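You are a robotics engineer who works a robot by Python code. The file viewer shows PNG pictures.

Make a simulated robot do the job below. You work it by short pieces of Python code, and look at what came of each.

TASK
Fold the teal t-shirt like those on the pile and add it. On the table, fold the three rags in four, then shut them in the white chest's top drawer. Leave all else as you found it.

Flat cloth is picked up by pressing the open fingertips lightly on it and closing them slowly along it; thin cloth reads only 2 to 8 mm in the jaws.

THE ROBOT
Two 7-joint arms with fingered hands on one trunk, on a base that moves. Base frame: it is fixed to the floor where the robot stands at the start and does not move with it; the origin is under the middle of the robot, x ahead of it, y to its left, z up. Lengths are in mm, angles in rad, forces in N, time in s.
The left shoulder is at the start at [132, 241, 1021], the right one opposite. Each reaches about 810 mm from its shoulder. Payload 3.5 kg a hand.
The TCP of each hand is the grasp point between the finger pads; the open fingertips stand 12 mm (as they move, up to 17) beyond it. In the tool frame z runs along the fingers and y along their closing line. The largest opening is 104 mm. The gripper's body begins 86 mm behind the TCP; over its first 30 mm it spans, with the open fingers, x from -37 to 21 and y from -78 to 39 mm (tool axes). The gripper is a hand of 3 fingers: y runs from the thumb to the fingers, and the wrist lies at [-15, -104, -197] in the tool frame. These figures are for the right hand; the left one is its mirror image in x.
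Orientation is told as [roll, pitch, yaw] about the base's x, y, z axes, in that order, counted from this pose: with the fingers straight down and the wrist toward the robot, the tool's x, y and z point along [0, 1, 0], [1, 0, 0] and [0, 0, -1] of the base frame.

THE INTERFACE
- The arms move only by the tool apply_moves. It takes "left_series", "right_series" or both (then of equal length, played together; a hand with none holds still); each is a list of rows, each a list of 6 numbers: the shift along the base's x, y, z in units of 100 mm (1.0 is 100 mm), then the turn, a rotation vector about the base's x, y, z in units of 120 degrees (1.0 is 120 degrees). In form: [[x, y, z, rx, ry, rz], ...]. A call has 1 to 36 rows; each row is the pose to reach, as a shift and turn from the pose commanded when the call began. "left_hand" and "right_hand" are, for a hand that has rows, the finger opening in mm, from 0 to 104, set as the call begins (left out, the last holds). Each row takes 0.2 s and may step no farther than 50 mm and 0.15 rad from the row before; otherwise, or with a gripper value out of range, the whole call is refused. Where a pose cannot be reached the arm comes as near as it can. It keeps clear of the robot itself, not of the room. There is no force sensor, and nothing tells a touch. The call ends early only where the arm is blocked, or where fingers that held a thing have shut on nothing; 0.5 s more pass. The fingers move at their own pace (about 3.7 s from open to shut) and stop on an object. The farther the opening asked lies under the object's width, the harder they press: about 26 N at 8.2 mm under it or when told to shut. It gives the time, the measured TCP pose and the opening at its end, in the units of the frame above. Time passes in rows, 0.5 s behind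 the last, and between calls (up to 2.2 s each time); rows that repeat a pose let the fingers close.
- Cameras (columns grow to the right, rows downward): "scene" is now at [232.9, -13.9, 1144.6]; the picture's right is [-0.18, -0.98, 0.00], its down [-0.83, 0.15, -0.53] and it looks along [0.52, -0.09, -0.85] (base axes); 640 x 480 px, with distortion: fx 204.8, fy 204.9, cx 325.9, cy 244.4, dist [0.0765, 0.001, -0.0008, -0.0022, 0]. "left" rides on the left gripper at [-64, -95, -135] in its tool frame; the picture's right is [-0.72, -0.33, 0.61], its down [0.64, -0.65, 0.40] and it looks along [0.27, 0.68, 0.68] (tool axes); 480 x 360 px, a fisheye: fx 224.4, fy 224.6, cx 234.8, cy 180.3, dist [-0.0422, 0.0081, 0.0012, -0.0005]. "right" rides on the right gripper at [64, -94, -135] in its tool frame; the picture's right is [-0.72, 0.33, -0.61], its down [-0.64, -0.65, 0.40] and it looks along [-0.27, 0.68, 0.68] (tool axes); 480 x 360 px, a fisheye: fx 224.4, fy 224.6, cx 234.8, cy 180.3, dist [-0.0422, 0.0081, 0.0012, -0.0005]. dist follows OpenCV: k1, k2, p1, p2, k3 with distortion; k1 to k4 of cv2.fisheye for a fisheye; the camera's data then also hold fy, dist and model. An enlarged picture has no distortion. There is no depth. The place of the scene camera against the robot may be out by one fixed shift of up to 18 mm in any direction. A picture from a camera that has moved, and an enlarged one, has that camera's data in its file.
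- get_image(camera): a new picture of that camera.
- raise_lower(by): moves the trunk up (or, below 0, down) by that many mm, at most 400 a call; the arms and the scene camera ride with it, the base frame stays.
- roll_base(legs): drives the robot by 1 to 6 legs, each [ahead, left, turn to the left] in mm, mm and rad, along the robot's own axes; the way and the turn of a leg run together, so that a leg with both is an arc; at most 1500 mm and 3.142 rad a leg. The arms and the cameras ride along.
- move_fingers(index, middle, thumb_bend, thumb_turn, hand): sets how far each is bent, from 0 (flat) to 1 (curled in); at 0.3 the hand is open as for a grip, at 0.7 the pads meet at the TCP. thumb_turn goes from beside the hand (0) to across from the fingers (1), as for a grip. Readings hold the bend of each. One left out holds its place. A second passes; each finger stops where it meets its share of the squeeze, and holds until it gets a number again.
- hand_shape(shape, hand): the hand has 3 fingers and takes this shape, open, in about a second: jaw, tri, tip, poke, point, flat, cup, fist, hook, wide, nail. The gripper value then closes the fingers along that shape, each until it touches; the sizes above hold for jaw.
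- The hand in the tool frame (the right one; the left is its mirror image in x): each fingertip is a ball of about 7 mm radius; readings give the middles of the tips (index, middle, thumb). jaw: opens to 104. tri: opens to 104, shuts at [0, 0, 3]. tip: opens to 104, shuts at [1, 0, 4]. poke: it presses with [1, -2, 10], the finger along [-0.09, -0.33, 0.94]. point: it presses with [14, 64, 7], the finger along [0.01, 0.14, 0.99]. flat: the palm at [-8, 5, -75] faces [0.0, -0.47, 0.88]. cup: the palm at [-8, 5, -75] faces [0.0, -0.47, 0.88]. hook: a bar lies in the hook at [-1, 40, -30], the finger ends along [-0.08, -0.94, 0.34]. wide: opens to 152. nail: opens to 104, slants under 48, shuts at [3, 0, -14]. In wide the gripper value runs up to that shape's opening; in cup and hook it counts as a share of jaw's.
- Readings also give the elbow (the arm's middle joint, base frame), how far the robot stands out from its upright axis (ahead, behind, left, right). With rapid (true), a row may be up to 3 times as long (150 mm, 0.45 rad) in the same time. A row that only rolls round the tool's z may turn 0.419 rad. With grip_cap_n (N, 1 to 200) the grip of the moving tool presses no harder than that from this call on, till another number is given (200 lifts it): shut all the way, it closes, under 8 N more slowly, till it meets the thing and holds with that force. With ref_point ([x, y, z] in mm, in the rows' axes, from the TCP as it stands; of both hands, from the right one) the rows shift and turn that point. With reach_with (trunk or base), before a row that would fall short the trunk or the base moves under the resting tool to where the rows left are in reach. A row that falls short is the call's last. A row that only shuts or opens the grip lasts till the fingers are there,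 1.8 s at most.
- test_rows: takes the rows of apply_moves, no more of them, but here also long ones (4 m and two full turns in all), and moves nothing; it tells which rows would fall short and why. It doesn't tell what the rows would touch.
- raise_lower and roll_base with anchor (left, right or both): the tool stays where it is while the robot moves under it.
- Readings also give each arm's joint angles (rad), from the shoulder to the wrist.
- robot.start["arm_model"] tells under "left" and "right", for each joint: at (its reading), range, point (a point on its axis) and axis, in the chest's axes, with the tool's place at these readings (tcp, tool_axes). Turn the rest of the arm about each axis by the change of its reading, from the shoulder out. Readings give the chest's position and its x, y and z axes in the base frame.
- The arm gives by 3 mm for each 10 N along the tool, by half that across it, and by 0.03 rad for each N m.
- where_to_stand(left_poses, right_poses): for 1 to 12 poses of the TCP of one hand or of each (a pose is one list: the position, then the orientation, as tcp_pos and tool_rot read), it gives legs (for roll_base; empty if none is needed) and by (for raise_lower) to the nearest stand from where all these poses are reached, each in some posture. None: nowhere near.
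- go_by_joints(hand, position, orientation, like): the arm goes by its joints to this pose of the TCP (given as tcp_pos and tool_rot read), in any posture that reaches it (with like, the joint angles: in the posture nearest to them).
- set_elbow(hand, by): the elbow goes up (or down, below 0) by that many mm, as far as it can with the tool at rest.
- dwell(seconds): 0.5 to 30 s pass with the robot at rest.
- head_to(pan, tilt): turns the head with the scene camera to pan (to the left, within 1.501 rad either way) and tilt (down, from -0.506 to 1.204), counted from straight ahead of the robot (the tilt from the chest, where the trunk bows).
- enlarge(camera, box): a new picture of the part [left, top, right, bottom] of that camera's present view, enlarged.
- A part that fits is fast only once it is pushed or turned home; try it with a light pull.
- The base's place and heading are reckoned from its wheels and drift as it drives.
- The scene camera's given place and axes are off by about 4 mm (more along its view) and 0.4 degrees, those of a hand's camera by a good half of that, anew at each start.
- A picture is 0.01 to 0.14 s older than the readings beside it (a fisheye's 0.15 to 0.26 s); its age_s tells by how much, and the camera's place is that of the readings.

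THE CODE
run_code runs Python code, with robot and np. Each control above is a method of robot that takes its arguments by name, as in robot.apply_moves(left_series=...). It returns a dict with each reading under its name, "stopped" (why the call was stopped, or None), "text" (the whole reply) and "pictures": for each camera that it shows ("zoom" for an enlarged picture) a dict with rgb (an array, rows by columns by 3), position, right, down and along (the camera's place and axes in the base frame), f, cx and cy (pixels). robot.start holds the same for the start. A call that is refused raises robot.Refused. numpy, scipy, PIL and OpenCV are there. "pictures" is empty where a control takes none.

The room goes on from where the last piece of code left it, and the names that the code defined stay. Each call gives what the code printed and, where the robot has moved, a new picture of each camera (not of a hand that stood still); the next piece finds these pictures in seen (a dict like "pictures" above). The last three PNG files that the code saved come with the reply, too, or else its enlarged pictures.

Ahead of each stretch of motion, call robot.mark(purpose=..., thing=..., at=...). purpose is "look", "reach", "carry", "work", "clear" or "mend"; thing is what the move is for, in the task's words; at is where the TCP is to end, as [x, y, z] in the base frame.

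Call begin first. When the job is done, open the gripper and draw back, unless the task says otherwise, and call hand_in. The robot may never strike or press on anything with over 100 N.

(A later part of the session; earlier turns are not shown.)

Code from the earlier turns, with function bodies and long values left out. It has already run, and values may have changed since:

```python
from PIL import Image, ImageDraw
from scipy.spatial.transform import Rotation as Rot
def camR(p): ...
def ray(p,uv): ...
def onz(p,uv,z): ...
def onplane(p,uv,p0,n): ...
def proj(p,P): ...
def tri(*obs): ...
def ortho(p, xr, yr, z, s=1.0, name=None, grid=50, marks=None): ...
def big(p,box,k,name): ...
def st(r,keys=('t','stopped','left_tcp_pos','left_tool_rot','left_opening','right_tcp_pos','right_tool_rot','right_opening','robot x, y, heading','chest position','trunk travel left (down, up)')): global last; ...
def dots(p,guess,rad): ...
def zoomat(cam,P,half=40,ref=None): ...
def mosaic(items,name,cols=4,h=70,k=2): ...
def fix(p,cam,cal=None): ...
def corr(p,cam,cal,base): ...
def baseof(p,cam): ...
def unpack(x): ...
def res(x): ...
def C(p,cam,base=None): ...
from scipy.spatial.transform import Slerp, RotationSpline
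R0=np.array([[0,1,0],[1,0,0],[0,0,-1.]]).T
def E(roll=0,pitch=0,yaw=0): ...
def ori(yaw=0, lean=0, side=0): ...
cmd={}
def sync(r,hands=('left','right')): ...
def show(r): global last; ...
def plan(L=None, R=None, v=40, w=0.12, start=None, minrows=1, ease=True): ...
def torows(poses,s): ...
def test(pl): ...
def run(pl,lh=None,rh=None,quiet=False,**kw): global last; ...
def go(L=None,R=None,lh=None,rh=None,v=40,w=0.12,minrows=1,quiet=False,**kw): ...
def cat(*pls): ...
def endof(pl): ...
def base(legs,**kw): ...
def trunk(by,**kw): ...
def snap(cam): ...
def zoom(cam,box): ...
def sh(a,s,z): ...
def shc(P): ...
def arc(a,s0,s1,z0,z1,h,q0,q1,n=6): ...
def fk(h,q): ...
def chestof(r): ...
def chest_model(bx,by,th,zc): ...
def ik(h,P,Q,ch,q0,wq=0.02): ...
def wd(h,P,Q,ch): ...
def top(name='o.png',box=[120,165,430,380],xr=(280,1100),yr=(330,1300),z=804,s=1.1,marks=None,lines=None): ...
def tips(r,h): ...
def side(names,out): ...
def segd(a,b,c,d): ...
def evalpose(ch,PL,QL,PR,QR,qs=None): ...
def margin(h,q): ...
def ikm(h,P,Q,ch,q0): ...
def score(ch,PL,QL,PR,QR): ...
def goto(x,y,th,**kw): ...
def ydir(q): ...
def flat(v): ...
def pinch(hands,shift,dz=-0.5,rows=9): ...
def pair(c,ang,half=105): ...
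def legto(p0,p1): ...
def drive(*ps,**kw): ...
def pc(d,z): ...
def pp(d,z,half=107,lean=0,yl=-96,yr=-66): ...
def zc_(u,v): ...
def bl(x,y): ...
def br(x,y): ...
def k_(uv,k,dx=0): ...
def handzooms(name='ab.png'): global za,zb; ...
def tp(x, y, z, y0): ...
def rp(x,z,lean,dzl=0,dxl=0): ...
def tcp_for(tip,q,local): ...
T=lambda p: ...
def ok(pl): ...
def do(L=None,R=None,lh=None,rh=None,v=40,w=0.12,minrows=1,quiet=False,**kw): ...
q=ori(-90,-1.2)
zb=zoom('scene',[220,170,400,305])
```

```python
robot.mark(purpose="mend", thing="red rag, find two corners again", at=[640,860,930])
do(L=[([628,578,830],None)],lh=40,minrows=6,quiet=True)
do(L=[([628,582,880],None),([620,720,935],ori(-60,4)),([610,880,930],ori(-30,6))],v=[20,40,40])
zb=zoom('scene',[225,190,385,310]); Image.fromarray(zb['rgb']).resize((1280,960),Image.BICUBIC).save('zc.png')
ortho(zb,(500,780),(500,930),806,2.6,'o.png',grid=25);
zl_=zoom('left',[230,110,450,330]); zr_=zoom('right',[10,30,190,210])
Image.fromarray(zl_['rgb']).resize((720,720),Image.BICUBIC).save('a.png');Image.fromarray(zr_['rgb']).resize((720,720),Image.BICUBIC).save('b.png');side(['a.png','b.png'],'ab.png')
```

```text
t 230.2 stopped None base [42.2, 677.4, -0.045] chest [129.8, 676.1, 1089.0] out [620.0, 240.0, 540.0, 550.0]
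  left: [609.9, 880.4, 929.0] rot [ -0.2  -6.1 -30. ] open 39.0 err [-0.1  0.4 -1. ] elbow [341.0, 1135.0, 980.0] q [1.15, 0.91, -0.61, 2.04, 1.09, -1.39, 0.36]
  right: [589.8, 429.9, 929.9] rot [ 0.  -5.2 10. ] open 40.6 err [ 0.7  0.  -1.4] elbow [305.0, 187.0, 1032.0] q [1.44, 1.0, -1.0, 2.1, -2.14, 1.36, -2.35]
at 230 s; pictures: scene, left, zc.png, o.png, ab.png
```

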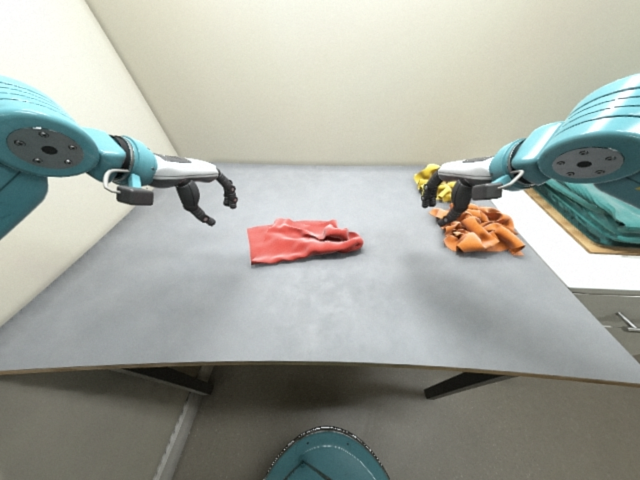

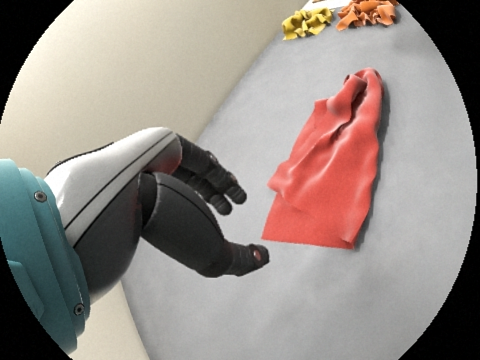

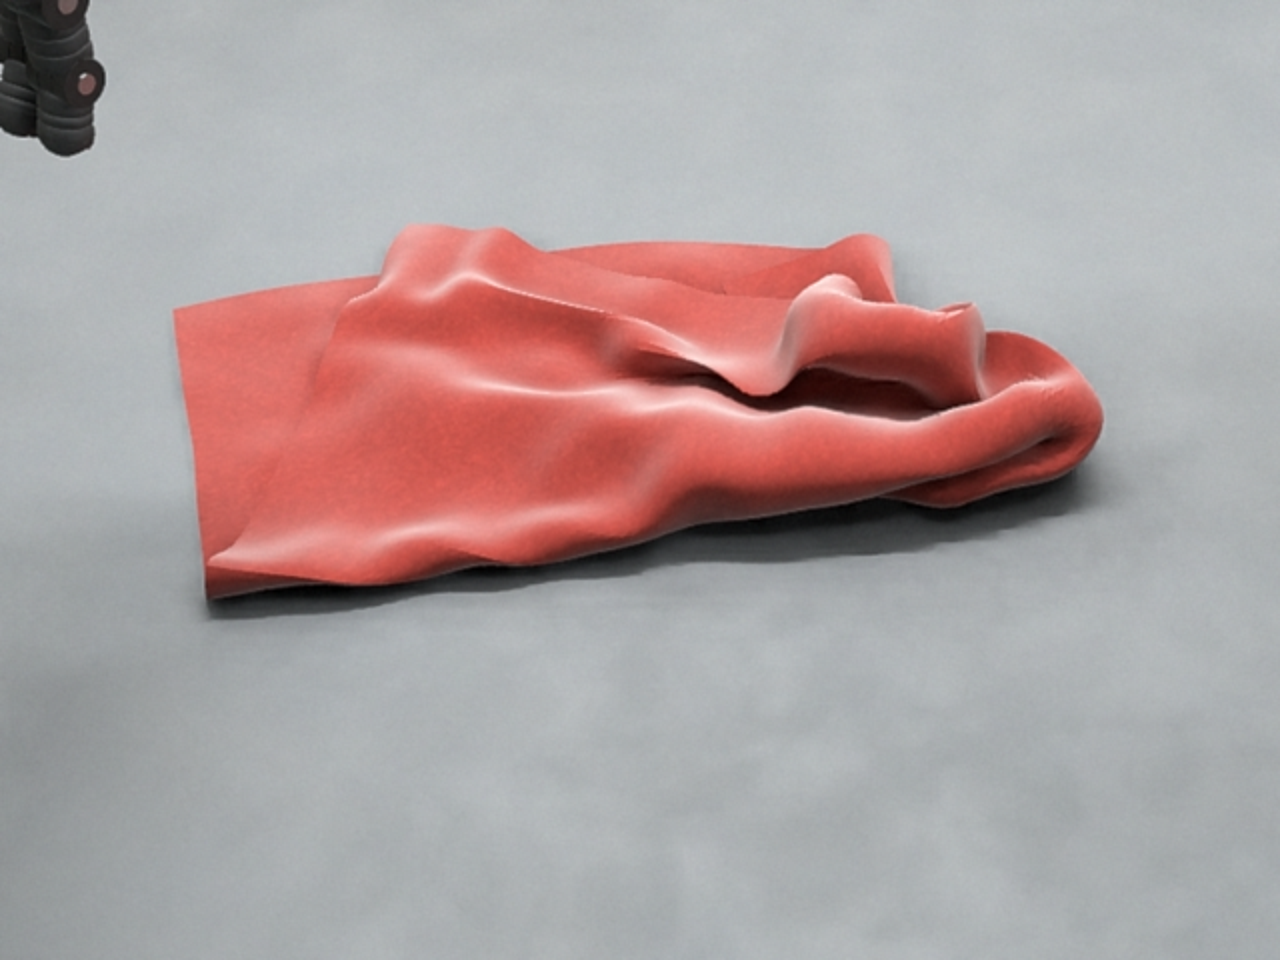

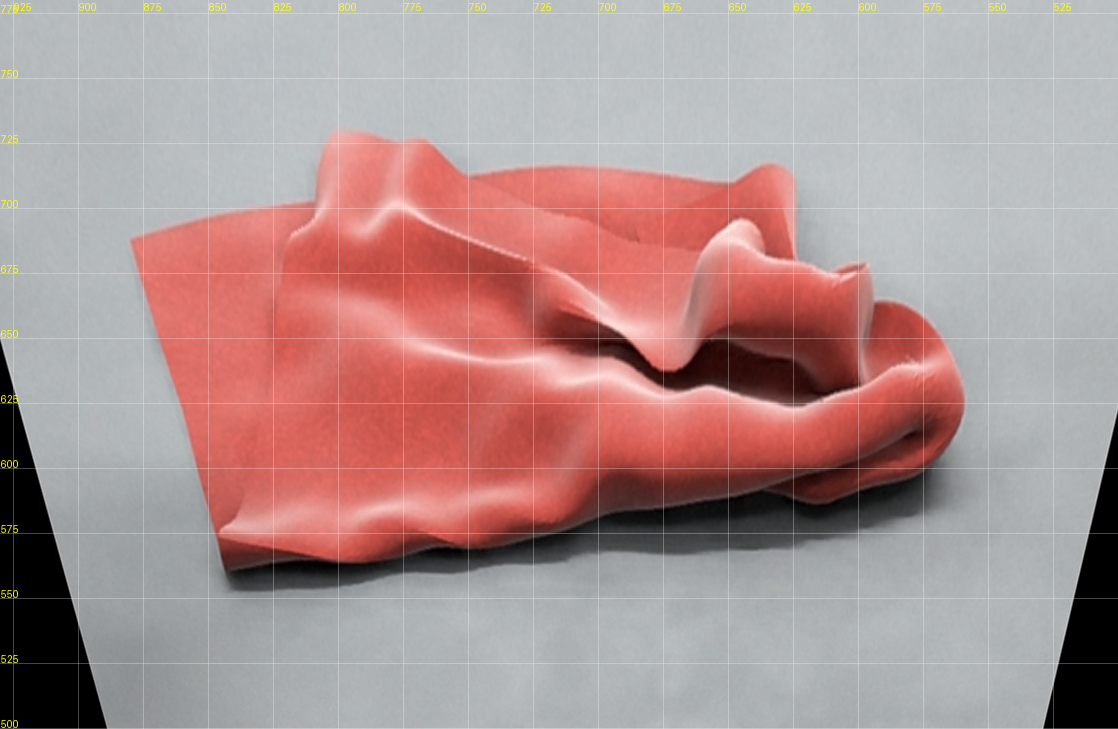

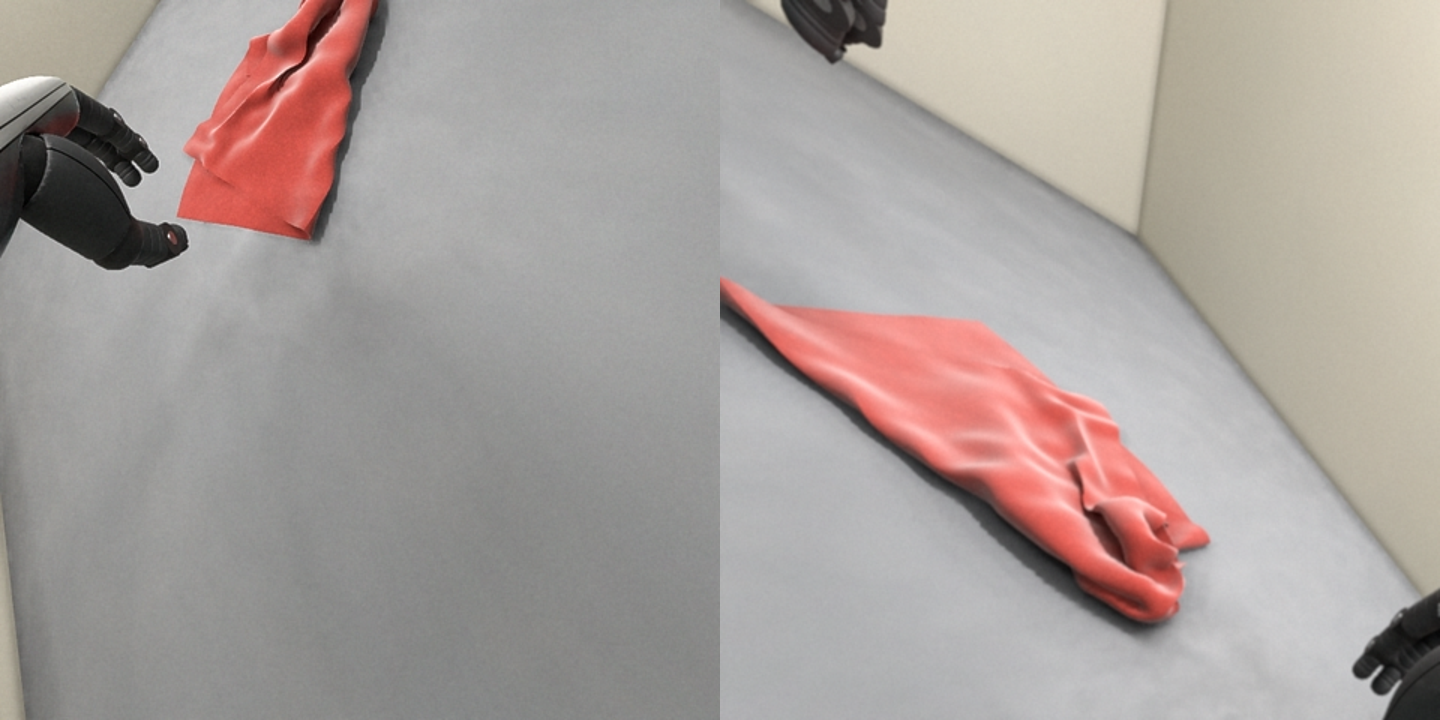

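```python
print('A',tri((zb,k_((410,224),2)),(zl_,k_((186,150),1.5))),'C',tri((zb,k_((174,309),2)),(zl_,k_((178,215),1.5))))
robot.mark(purpose="mend", thing="red rag, take two corners again", at=[700,790,900])
drive((85,750,-0.04))
do(R=[([660,740,900],ori(25,0))],rh=40)
zb=zoom('scene',[270,185,400,282]); zr_=zoom('right',[120,100,280,260]); zl_=zoom('left',[260,130,420,290])
Image.fromarray(zb['rgb']).save('c.png');Image.fromarray(zl_['rgb']).save('a.png');Image.fromarray(zr_['rgb']).save('b.png');side(['a.png','c.png','b.png'],'ab.png')
ortho(zr_,(620,760),(740,900),806,4,'a.png',grid=25);ortho(zl_,(620,760),(740,900),806,4,'b.png',grid=25);side(['a.png','b.png'],'o.png')
```

```text
A (array([741.1, 805.6, 792. ]), array([3.3, 3.3])) C (array([698. , 886.1, 793.6]), array([2.4, 2.4]))
t 233.9 stopped stopped in leg 1: the robot was blocked (the scanner: something stands in an arm's way); the commanded pose is now the measured one base [74.6, 727.7, -0.032] chest [158.7, 724.2, 1089.0] out [620.0, 240.0, 540.0, 550.0]
  left: [638.9, 929.1, 928.8] rot [ -0.1  -6.  -30. ] open 39.0 err [0. 0. 0.] elbow [369.0, 1183.0, 980.0] q [1.16, 0.9, -0.62, 2.03, 1.09, -1.39, 0.35]
  right: [619.2, 478.9, 929.9] rot [ 0.  -5.2 10.2] open 40.6 err [0. 0. 0.] elbow [335.0, 235.0, 1032.0] q [1.44, 1.0, -1.0, 2.1, -2.14, 1.37, -2.35]
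t 235.7 stopped None base [74.6, 727.7, -0.032] chest [158.7, 724.0, 1089.0] out [650.0, 240.0, 540.0, 340.0]
  left: [638.9, 928.9, 928.9] rot [ -0.1  -6.  -30. ] open 39.0 err [ 0.  -0.2  0.1] elbow [370.0, 1183.0, 981.0] q [1.16, 0.9, -0.62, 2.03, 1.09, -1.39, 0.35]
  right: [659.8, 740.3, 900.1] rot [-0.1  0.2 24.9] open 40.6 err [-0.2  0.3  0.1] elbow [462.0, 436.0, 1026.0] q [1.58, 0.21, -1.23, 1.57, -2.26, 1.4, -2.35]
at 236 s; pictures: scene, right, left, ab.png, o.png
```

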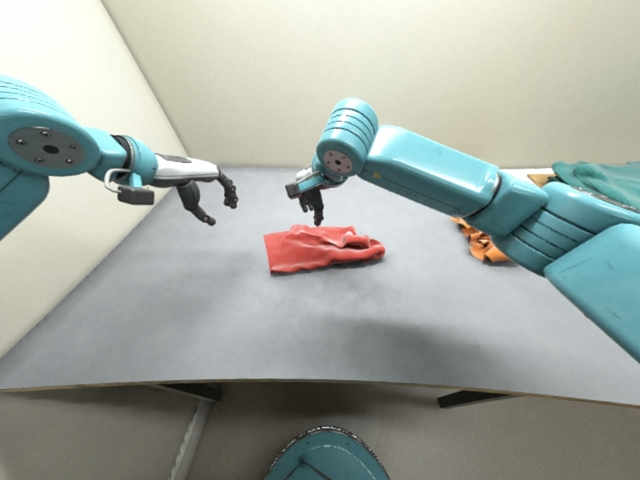

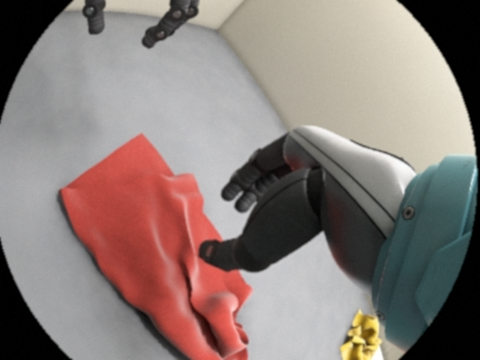

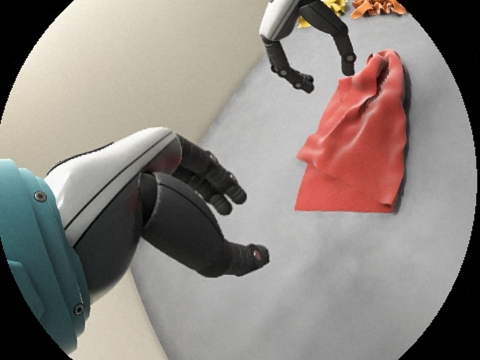

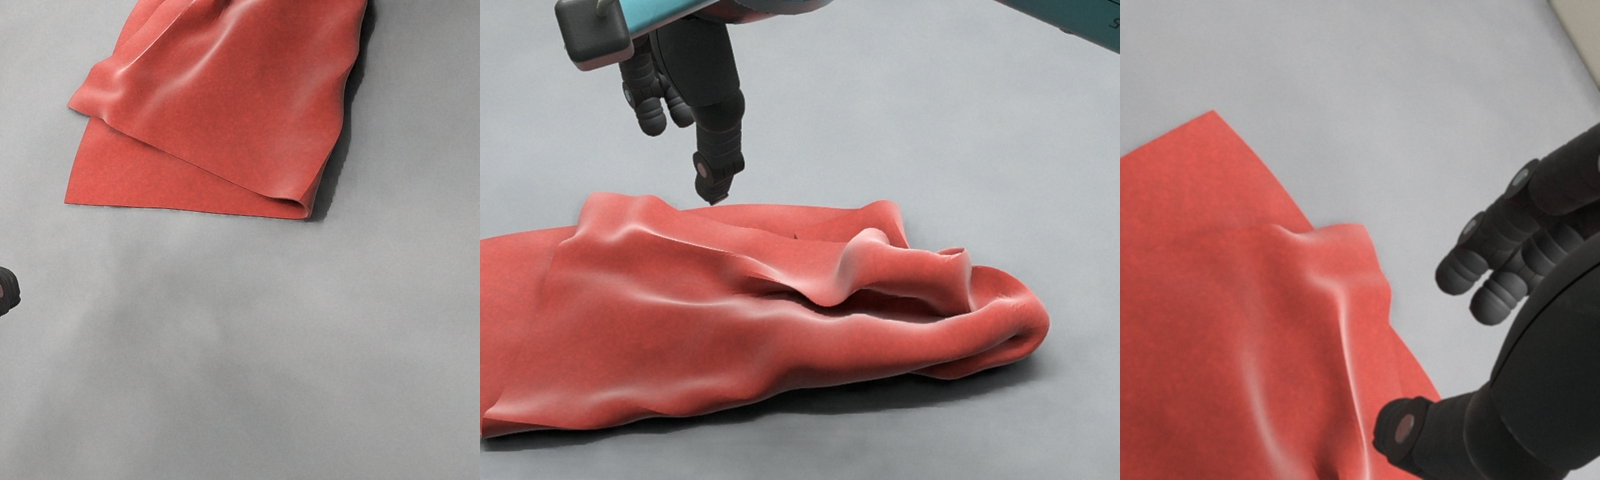

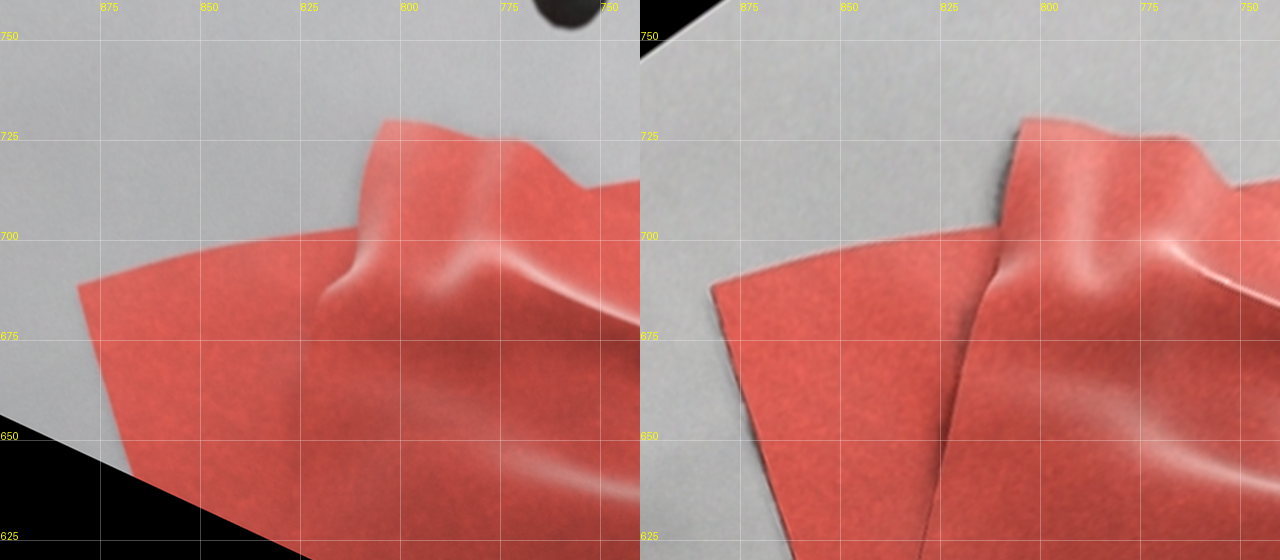

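```python
q=ori(14,-0.5); PR=np.array([704,790,811.])
robot.mark(purpose="mend", thing="red rag, take two corners again", at=list(PR))
do(R=[(PR+[-3,-4,36],q),(PR,q)],v=[26,11],rh=35)
pinch(['right'],-13,dz=0,rows=8)
do(R=[([690,775,850],None),([675,700,905],ori(14,4))],v=[14,24])
zr_=zoom('right',[110,120,290,300]); Image.fromarray(zr_['rgb']).save('b.png')
zl_=zoom('left',[260,130,420,290]); ortho(zl_,(600,760),(760,920),804,3,'a.png',grid=25); side(['a.png','b.png'],'ab.png')
```

```text
t 237.6 stopped None base [74.6, 727.7, -0.032] chest [158.7, 724.1, 1088.3] out [690.0, 240.0, 540.0, 300.0]
  left: [638.7, 929.1, 928.9] rot [ -0.1  -6.  -30. ] open 39.0 err [-0.2  0.   0.1] elbow [370.0, 1183.0, 980.0] q [1.16, 0.9, -0.62, 2.03, 1.1, -1.39, 0.35]
  right: [704.1, 790.4, 813.0] rot [ 0.   0.6 14. ] open 35.8 err [0.1 0.4 2. ] elbow [463.0, 512.0, 1019.0] q [1.59, -0.04, -1.48, 1.13, -2.34, 1.18, -2.16]
t 239.7 stopped None base [74.6, 727.7, -0.032] chest [158.1, 724.1, 1088.7] out [670.0, 240.0, 540.0, 290.0]
  left: [638.3, 929.1, 929.1] rot [ -0.1  -6.  -30. ] open 39.0 err [-0.6  0.   0.3] elbow [370.0, 1183.0, 980.0] q [1.16, 0.9, -0.62, 2.03, 1.09, -1.39, 0.35]
  right: [691.4, 787.8, 814.1] rot [ 0.   0.5 14.1] open 4.5 err [0.  0.9 3.1] elbow [466.0, 501.0, 1029.0] q [1.63, -0.0, -1.55, 1.22, -2.3, 1.18, -2.08]
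right [[6.2, 17.4, 3.5], [-10.8, 11.1, 5.0], [0.3, -8.0, 4.1]]
t 241.7 stopped None base [74.6, 727.7, -0.032] chest [158.8, 724.4, 1088.6] out [650.0, 240.0, 540.0, 370.0]
  left: [638.8, 929.4, 928.7] rot [ -0.1  -6.  -30. ] open 39.0 err [-0.1  0.3 -0.1] elbow [369.0, 1183.0, 980.0] q [1.16, 0.9, -0.62, 2.03, 1.09, -1.39, 0.35]
  right: [675.0, 700.6, 905.4] rot [ 0.  -4.1 14.1] open 3.2 err [0.  0.6 0.4] elbow [459.0, 398.0, 1071.0] q [1.76, 0.34, -1.47, 1.67, -2.24, 1.3, -2.04]
at 242 s; pictures: scene, right, ab.png
```

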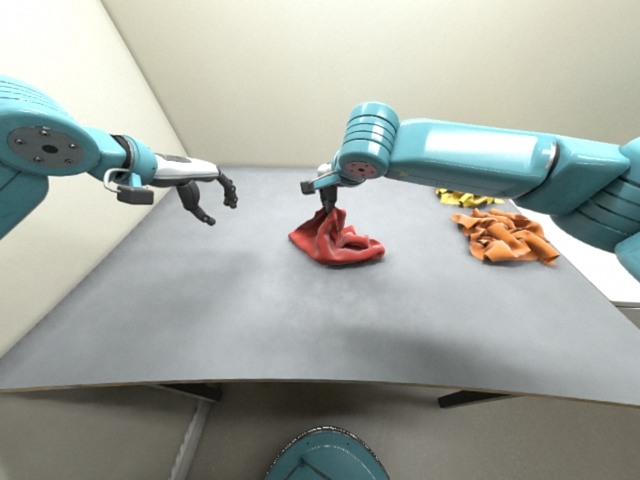

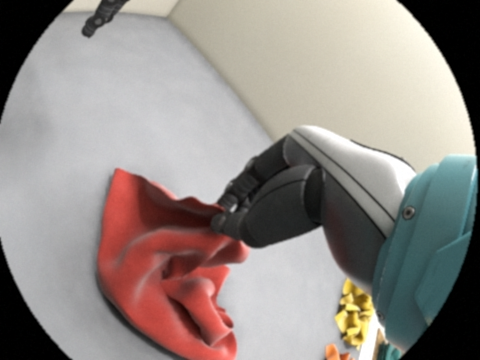

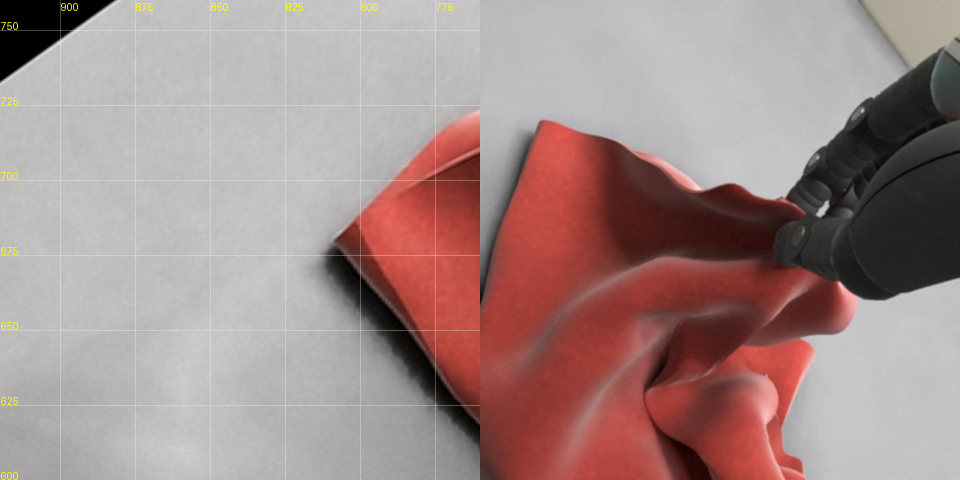

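```python
zl_=zoom('left',[260,50,420,210]); zb=zoom('scene',[280,185,390,275]); zr_=zoom('right',[170,170,290,290])
Image.fromarray(zb['rgb']).save('c.png');Image.fromarray(zl_['rgb']).resize((720,720),Image.BICUBIC).save('a.png');Image.fromarray(zr_['rgb']).save('b.png');side(['c.png','b.png'],'ab.png')
```

```text
at 242 s; pictures: a.png, ab.png
```

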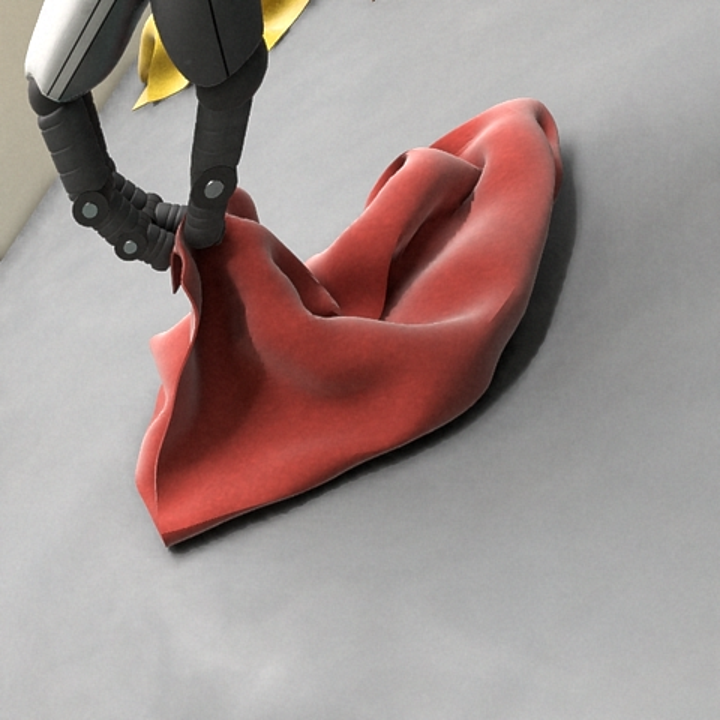

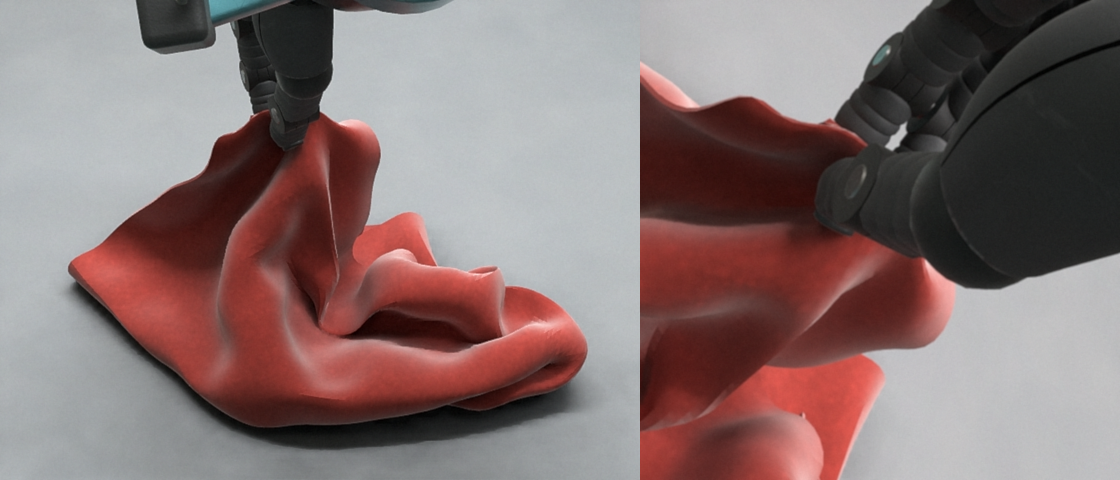

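```python
robot.mark(purpose="mend", thing="red rag, hang it by one corner", at=[520,400,1290])
do(R=[([665,680,1000],ori(14,12)),([640,650,1150],ori(16,28))],v=30,quiet=True)
trunk(150)
drive((-70,430,-0.04))
robot.dwell(seconds=1.0)
```

```text
t 246.6 stopped None base [74.7, 727.7, -0.032] chest [109.5, 726.2, 1240.1] out [620.0, 240.0, 510.0, 440.0]
  left: [639.4, 929.3, 1077.5] rot [ -0.2  -5.8 -30. ] open 39.0 err [0. 0. 0.] elbow [347.0, 1153.0, 1123.0] q [1.05, 0.76, -0.6, 1.81, 1.04, -1.4, 0.21]
  right: [641.4, 650.0, 1298.6] rot [ -0.1 -27.7  15.9] open 2.9 err [0. 0. 0.] elbow [376.0, 344.0, 1316.0] q [1.93, 0.54, -1.26, 1.79, -2.18, 1.29, -2.15]
t 249.1 stopped None base [-79.2, 436.4, -0.059] chest [-39.3, 431.8, 1240.2] out [620.0, 240.0, 510.0, 440.0]
  left: [493.8, 626.0, 1079.1] rot [ -0.1  -5.9 -31. ] open 39.0 err [0. 0. 0.] elbow [207.0, 855.0, 1124.0] q [1.05, 0.76, -0.6, 1.81, 1.04, -1.41, 0.21]
  right: [490.5, 346.5, 1300.1] rot [  0.  -27.9  14.9] open 2.9 err [0. 0. 0.] elbow [221.0, 45.0, 1317.0] q [1.93, 0.54, -1.26, 1.79, -2.18, 1.29, -2.15]
at 250 s; pictures: scene, right, left
```

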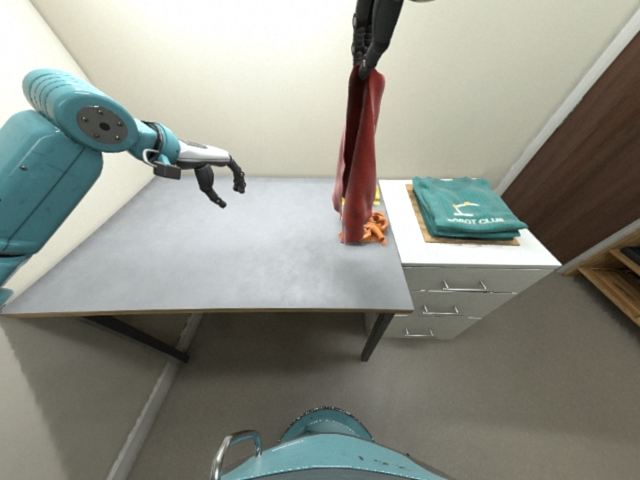

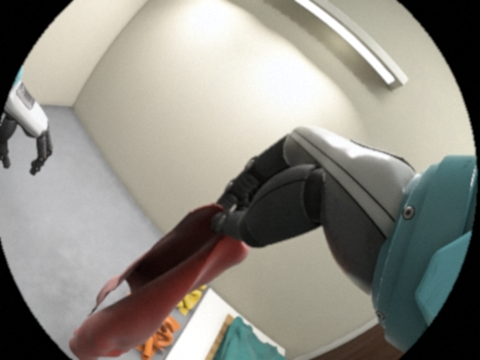

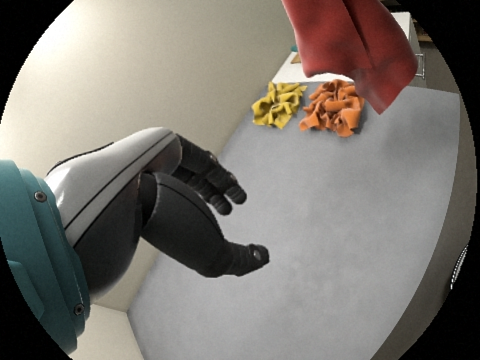

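```python
zl_=zoom('left',[275,0,430,130]); zb=zoom('scene',[280,150,430,262]); zr_=zoom('right',[60,230,190,360])
Image.fromarray(zb['rgb']).resize((1280,960),Image.BICUBIC).save('zc.png')
Image.fromarray(zl_['rgb']).resize((720,720),Image.BICUBIC).save('a.png');Image.fromarray(zr_['rgb']).resize((720,720),Image.BICUBIC).save('b.png');side(['a.png','b.png'],'ab.png')
```

```text
at 253 s; pictures: zc.png, ab.png
```

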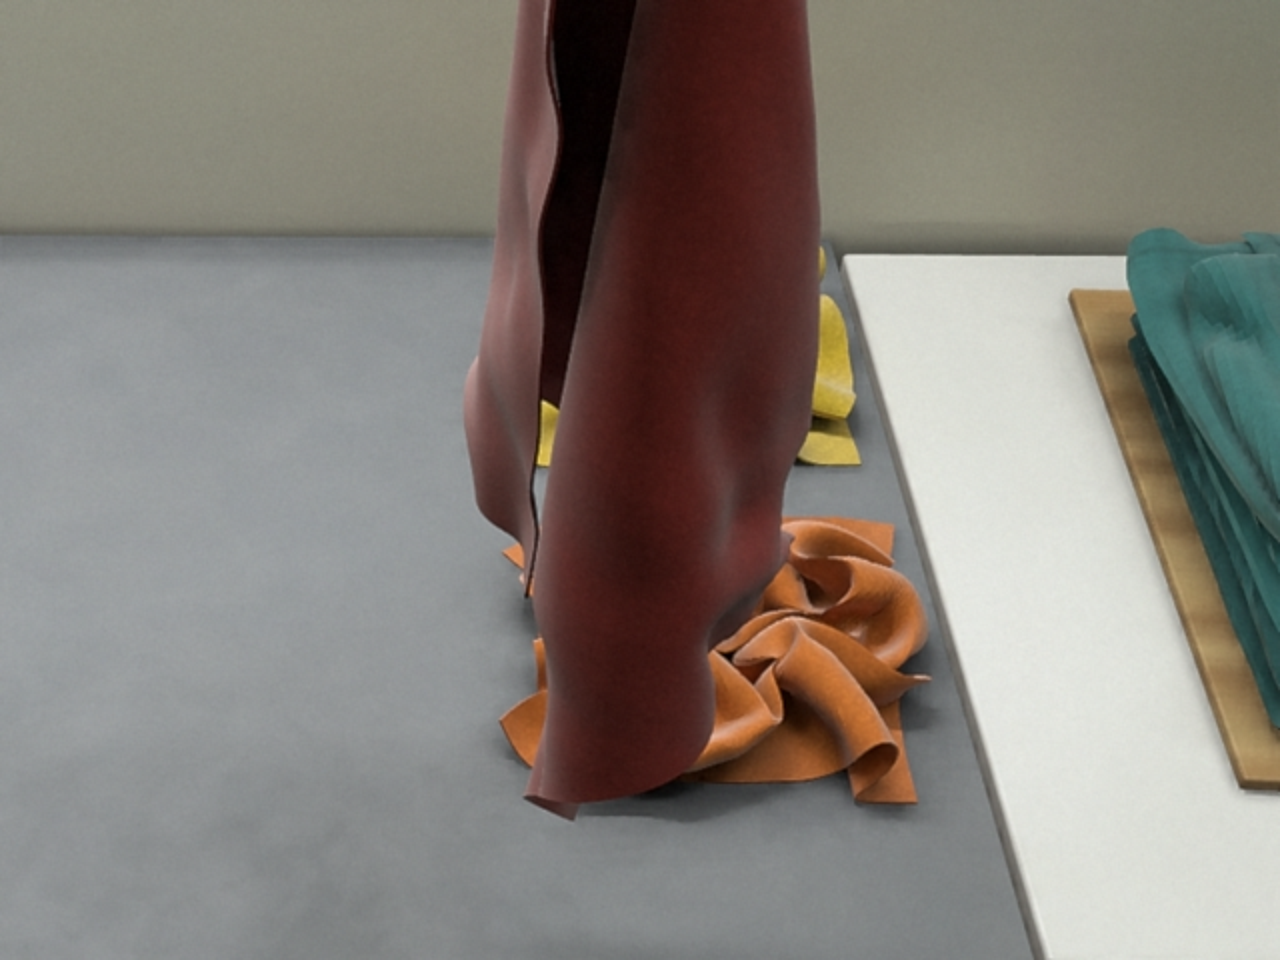

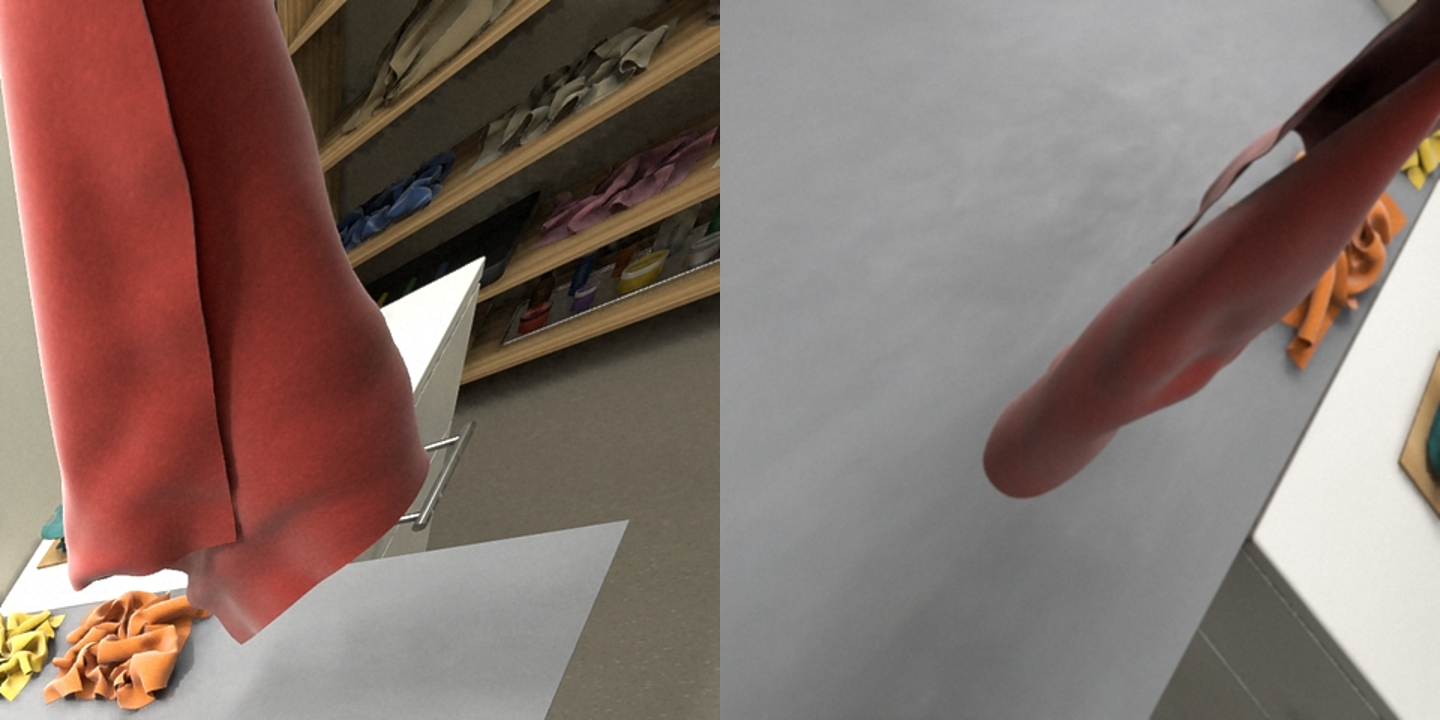

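```python
print('C',tri((zb,k_((527,597),2)),(zl_,k_((237,541),1.5))))
print('D',tri((zb,k_((574,820),2)),(zl_,k_((243,644),1.5))), tri((zb,k_((524,797),2)),(zl_,k_((243,644),1.5))))
print('bend',tri((zb,k_((464,400),2)),(zl_,k_((73,588),1.5))), tri((zb,k_((478,362),2)),(zl_,k_((73,588),1.5))))
def epi(p1,uv,p2,name,k=2,ts=np.arange(100,900,10)):
    d=ray(p1,uv)[0]; P=np.array(p1['position'])+ts[:,None]*d; return P,proj(p2,P)
for uv in [(237,541),(215,400),(190,200),(190,553),(120,575)]:
    P,u=epi(zl_,k_(uv,1.5),zb,None,ts=np.arange(250,400,15)); print(uv,[ (np.round(p).astype(int).tolist(),np.round(x*2).astype(int).tolist()) for p,x in zip(P,u) if 440<x[0]*2<620])
```

```text
C (array([ 465.4,  368.5, 1016.1]), array([0.6, 0.6]))
D (array([480.5, 343.3, 898.1]), array([1., 1.])) (array([473. , 363.1, 919.6]), array([0.7, 0.7]))
bend (array([ 571.2,  378. , 1015.9]), array([3.6, 3.6])) (array([ 577.7,  373.5, 1018.5]), array([2.8, 2.8]))
(237, 541) [([458, 387, 1029], [467, 584]), ([463, 375, 1020], [504, 595]), ([467, 364, 1012], [540, 605]), ([471, 352, 1004], [575, 614]), ([475, 340, 995], [609, 624])]
(215, 400) [([460, 383, 1100], [489, 372]), ([465, 370, 1095], [536, 377]), ([469, 357, 1090], [582, 382])]
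(190, 200) [([454, 395, 1165], [449, 149]), ([459, 381, 1163], [508, 146]), ([464, 367, 1161], [564, 142]), ([469, 353, 1159], [619, 138])]
(190, 553) [([479, 393, 1033], [442, 526]), ([485, 381, 1025], [478, 535]), ([490, 370, 1017], [513, 543]), ([495, 359, 1009], [546, 551]), ([501, 347, 1000], [579, 558]), ([506, 336, 992], [610, 566])]
(120, 575) [([528, 385, 1025], [454, 445]), ([535, 374, 1017], [485, 451]), ([542, 364, 1009], [515, 456]), ([549, 353, 1002], [543, 461])]
at 253 s; pictures: none, as the robot has not moved
```

```python
def axes(z,y):
    z=np.array(z,float);z/=np.linalg.norm(z);y=np.array(y,float);y-=z*(y@z);y/=np.linalg.norm(y)
    return Rot.from_matrix(np.c_[np.cross(y,z),y,z]@R0.T)
zG=np.array([0.75,-0.62,-0.22]); zG/=np.linalg.norm(zG); qG=axes(zG,[0.64,0.77,0]); PG=np.array([483,369,1033.])
pl=plan(L=[([450,520,1075],Slerp([0,1],Rot.concatenate([cmd['left'][1],qG]))(0.65)),(PG-60*zG,qG)],v=35,w=0.14)
test(pl)
qq=np.array(last['left_joint angles']); ch=chestof(last)
for p,q in pl['left'][::3]+pl['left'][-1:]:
    qq,e,er,el=ik('left',p,q,ch,qq); print(np.round(qq,2).tolist(),round(e,1),el)
```

```text
14 rows: every row is in reach
left fingertips at the last pose, as now bent (base frame): [[459.0, 425.0, 1051.0], [457.0, 428.0, 1035.0], [422.0, 384.0, 1046.0]]
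[0.98, 0.78, -0.54, 1.88, 1.01, -1.35, 0.33] 0.0 [ 194.   860.8 1112.6]
[0.72, 0.74, -0.38, 2.09, 0.81, -1.25, 0.72] 0.0 [ 160.8  856.9 1066.7]
[0.5, 0.53, -0.3, 2.25, 0.44, -1.22, 1.07] 0.0 [ 129.8  808.5 1004.9]
[0.31, 0.21, -0.36, 2.31, -0.04, -1.17, 1.33] 0.0 [ 84.5 717.3 952.8]
[0.11, -0.17, -0.52, 2.14, -0.66, -0.92, 1.71] 0.0 [ 17.4 605.  943.5]
[0.05, -0.29, -0.56, 2.03, -0.9, -0.83, 1.92] 0.0 [ -2.2 568.4 953.2]
at 255 s; pictures: scene
```

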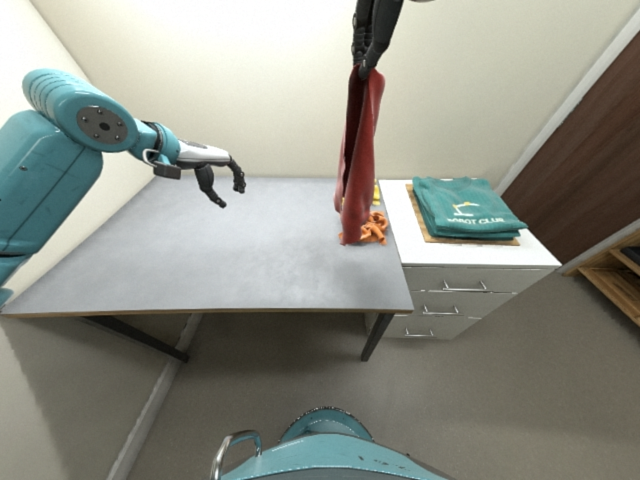

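```python
robot.mark(purpose="mend", thing="red rag, take the hanging corner", at=list(PG))
run(pl,lh=36)
zl_=zoom('left',[150,110,370,330]); zb=zoom('scene',[280,150,430,262])
Image.fromarray(zb['rgb']).save('b.png');Image.fromarray(zl_['rgb']).save('a.png');side(['a.png','b.png'],'ab.png')
print(proj(zl_,[[465.4,368.5,1016.1],PG]),proj(zb,[[465.4,368.5,1016.1],PG]))
```

```text
t 259.0 stopped None base [-79.4, 436.0, -0.059] chest [-39.5, 431.8, 1240.2] out [610.0, 240.0, 300.0, 440.0]
  left: [437.7, 407.0, 1046.2] rot [-77.5   0.   50.1] open 35.2 err [-0.2  0.7 -0. ] elbow [63.0, 644.0, 944.0] q [0.27, -0.01, -0.78, 2.03, -0.85, -1.12, 2.22]
  right: [490.3, 346.6, 1300.2] rot [  0.  -27.9  14.9] open 2.9 err [-0.2  0.1  0.1] elbow [220.0, 45.0, 1317.0] q [1.93, 0.54, -1.26, 1.79, -2.18, 1.29, -2.15]
[[219.8 261.8]
 [243.5 229.9]] [[262.8 299.3]
 [260.3 258. ]]
at 259 s; pictures: scene, left, ab.png
```

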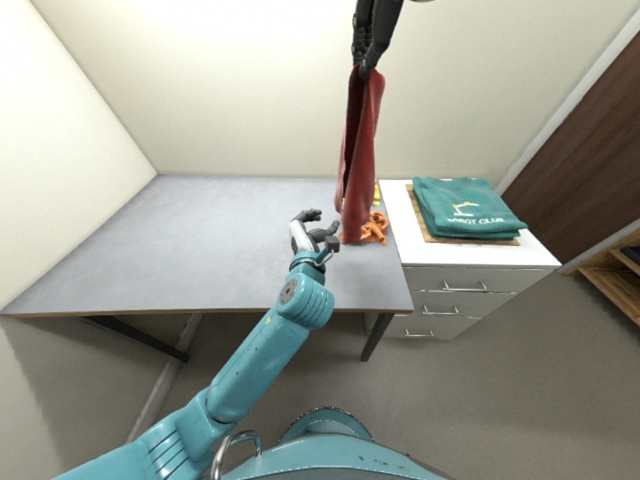

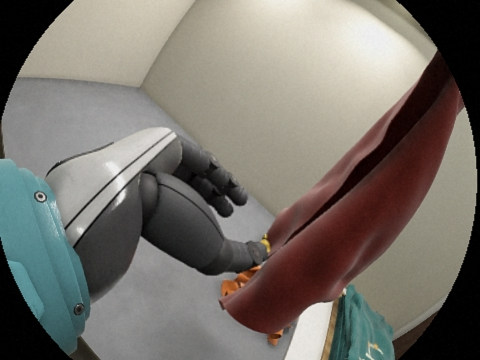

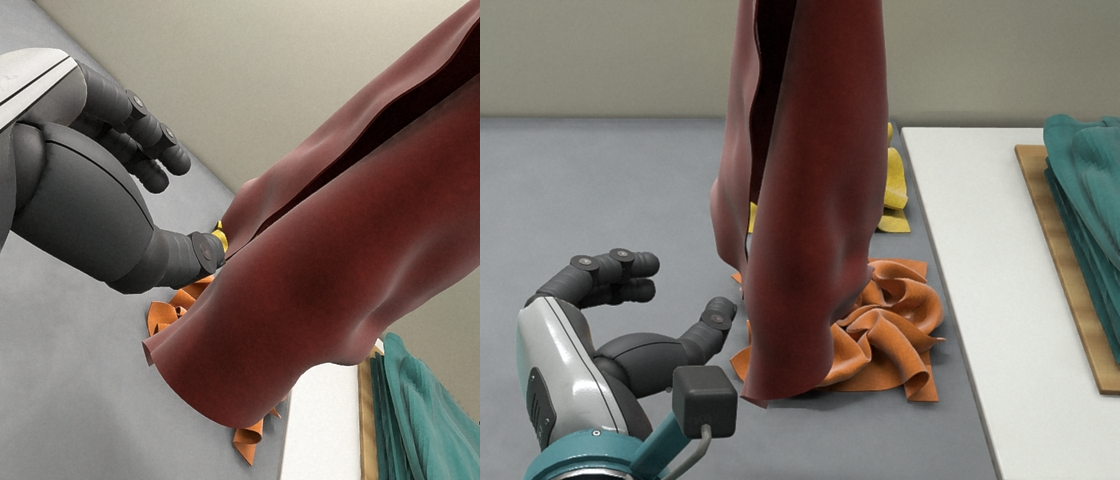

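```python
do(L=[(PG+[0,-2,0],qG)],v=12)
zl_=zoom('left',[150,110,370,330]); zb=zoom('scene',[280,150,430,262])
Image.fromarray(zb['rgb']).save('b.png');Image.fromarray(zl_['rgb']).save('a.png');side(['a.png','b.png'],'ab.png')
```

```text
t 260.5 stopped None base [-79.4, 436.0, -0.059] chest [-39.4, 431.8, 1240.1] out [610.0, 240.0, 300.0, 440.0]
  left: [483.3, 367.7, 1032.1] rot [-77.5   0.   50.2] open 35.2 err [ 0.3  0.7 -0.9] elbow [124.0, 635.0, 967.0] q [0.49, -0.02, -0.88, 1.76, -0.82, -1.15, 2.43]
  right: [490.3, 346.6, 1300.0] rot [  0.  -27.9  14.9] open 2.9 err [-0.2  0.1 -0.1] elbow [221.0, 45.0, 1317.0] q [1.93, 0.54, -1.26, 1.79, -2.18, 1.29, -2.15]
at 261 s; pictures: scene, left, ab.png
```

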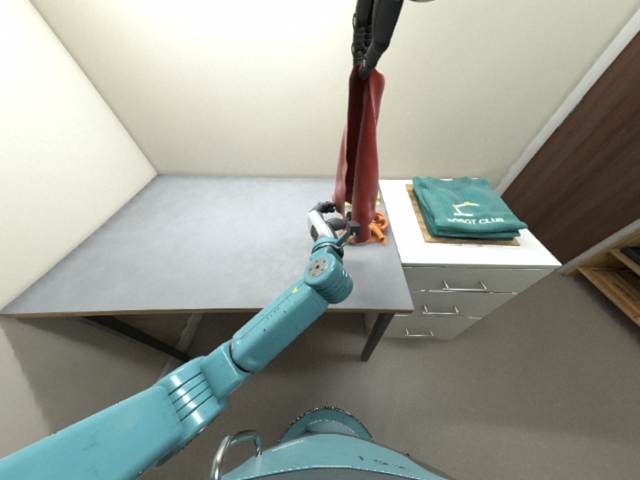

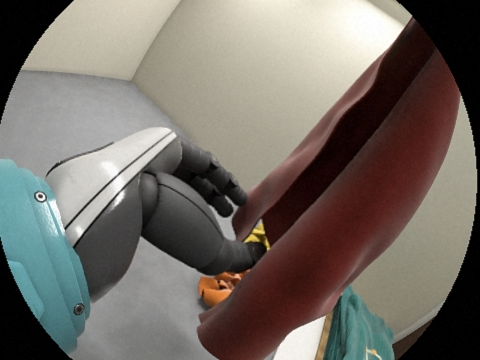

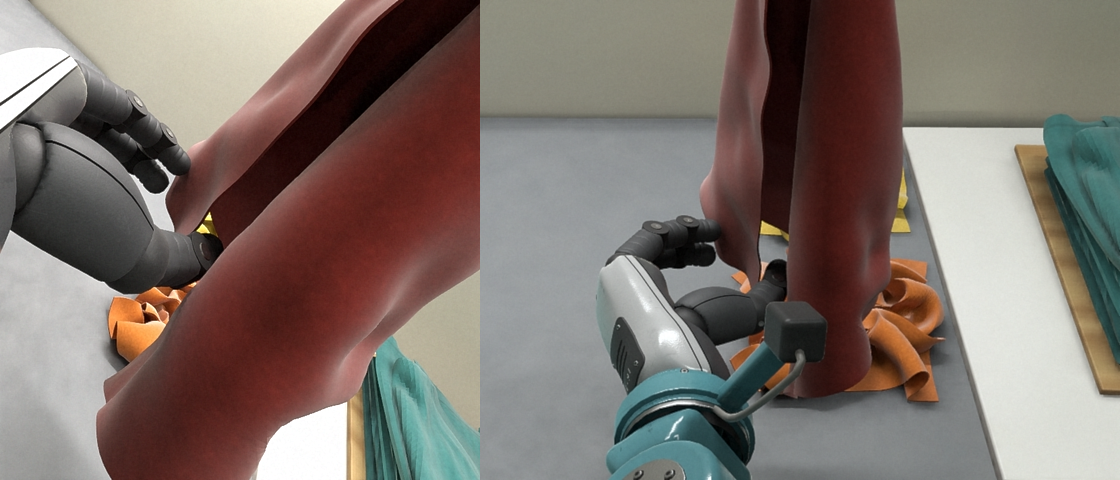

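```python
print(tri((zb,(278,283)),(zl_,(188,234))), tri((zb,(282,240)),(zl_,(208,210))),tips(last,'left'))
```

```text
(array([ 453. ,  361.1, 1040. ]), array([1.6, 1.6])) (array([ 510.7,  353.7, 1023.2]), array([1.5, 1.5])) [[ 503.2  382.9 1037.5]
 [ 501.   385.9 1020.3]
 [ 468.8  345.7 1031.4]]
at 261 s; pictures: none, as the robot has not moved
```

```python
zr_=zoom('right',[70,250,170,350]); zl_=zoom('left',[210,185,300,275]); zb=zoom('scene',[315,190,375,235])
def mark(z,P,name,k=1):
    I=Image.fromarray(z['rgb']).convert('RGB'); I=I.resize((I.width*k,I.height*k),Image.BICUBIC); Dr=ImageDraw.Draw(I)
    for u,v in proj(z,P): u=(u+.5)*k;v=(v+.5)*k; Dr.ellipse([u-3,v-3,u+3,v+3],outline=(0,255,0),width=2)
    I.save(name)
P=[cmd['left'][0]]+list(tips(last,'left'))
mark(zr_,P,'a.png');mark(zl_,P,'b.png');mark(zb,P,'c.png');side(['a.png','b.png','c.png'],'ab.png')
```

```text
at 262 s; pictures: ab.png
```

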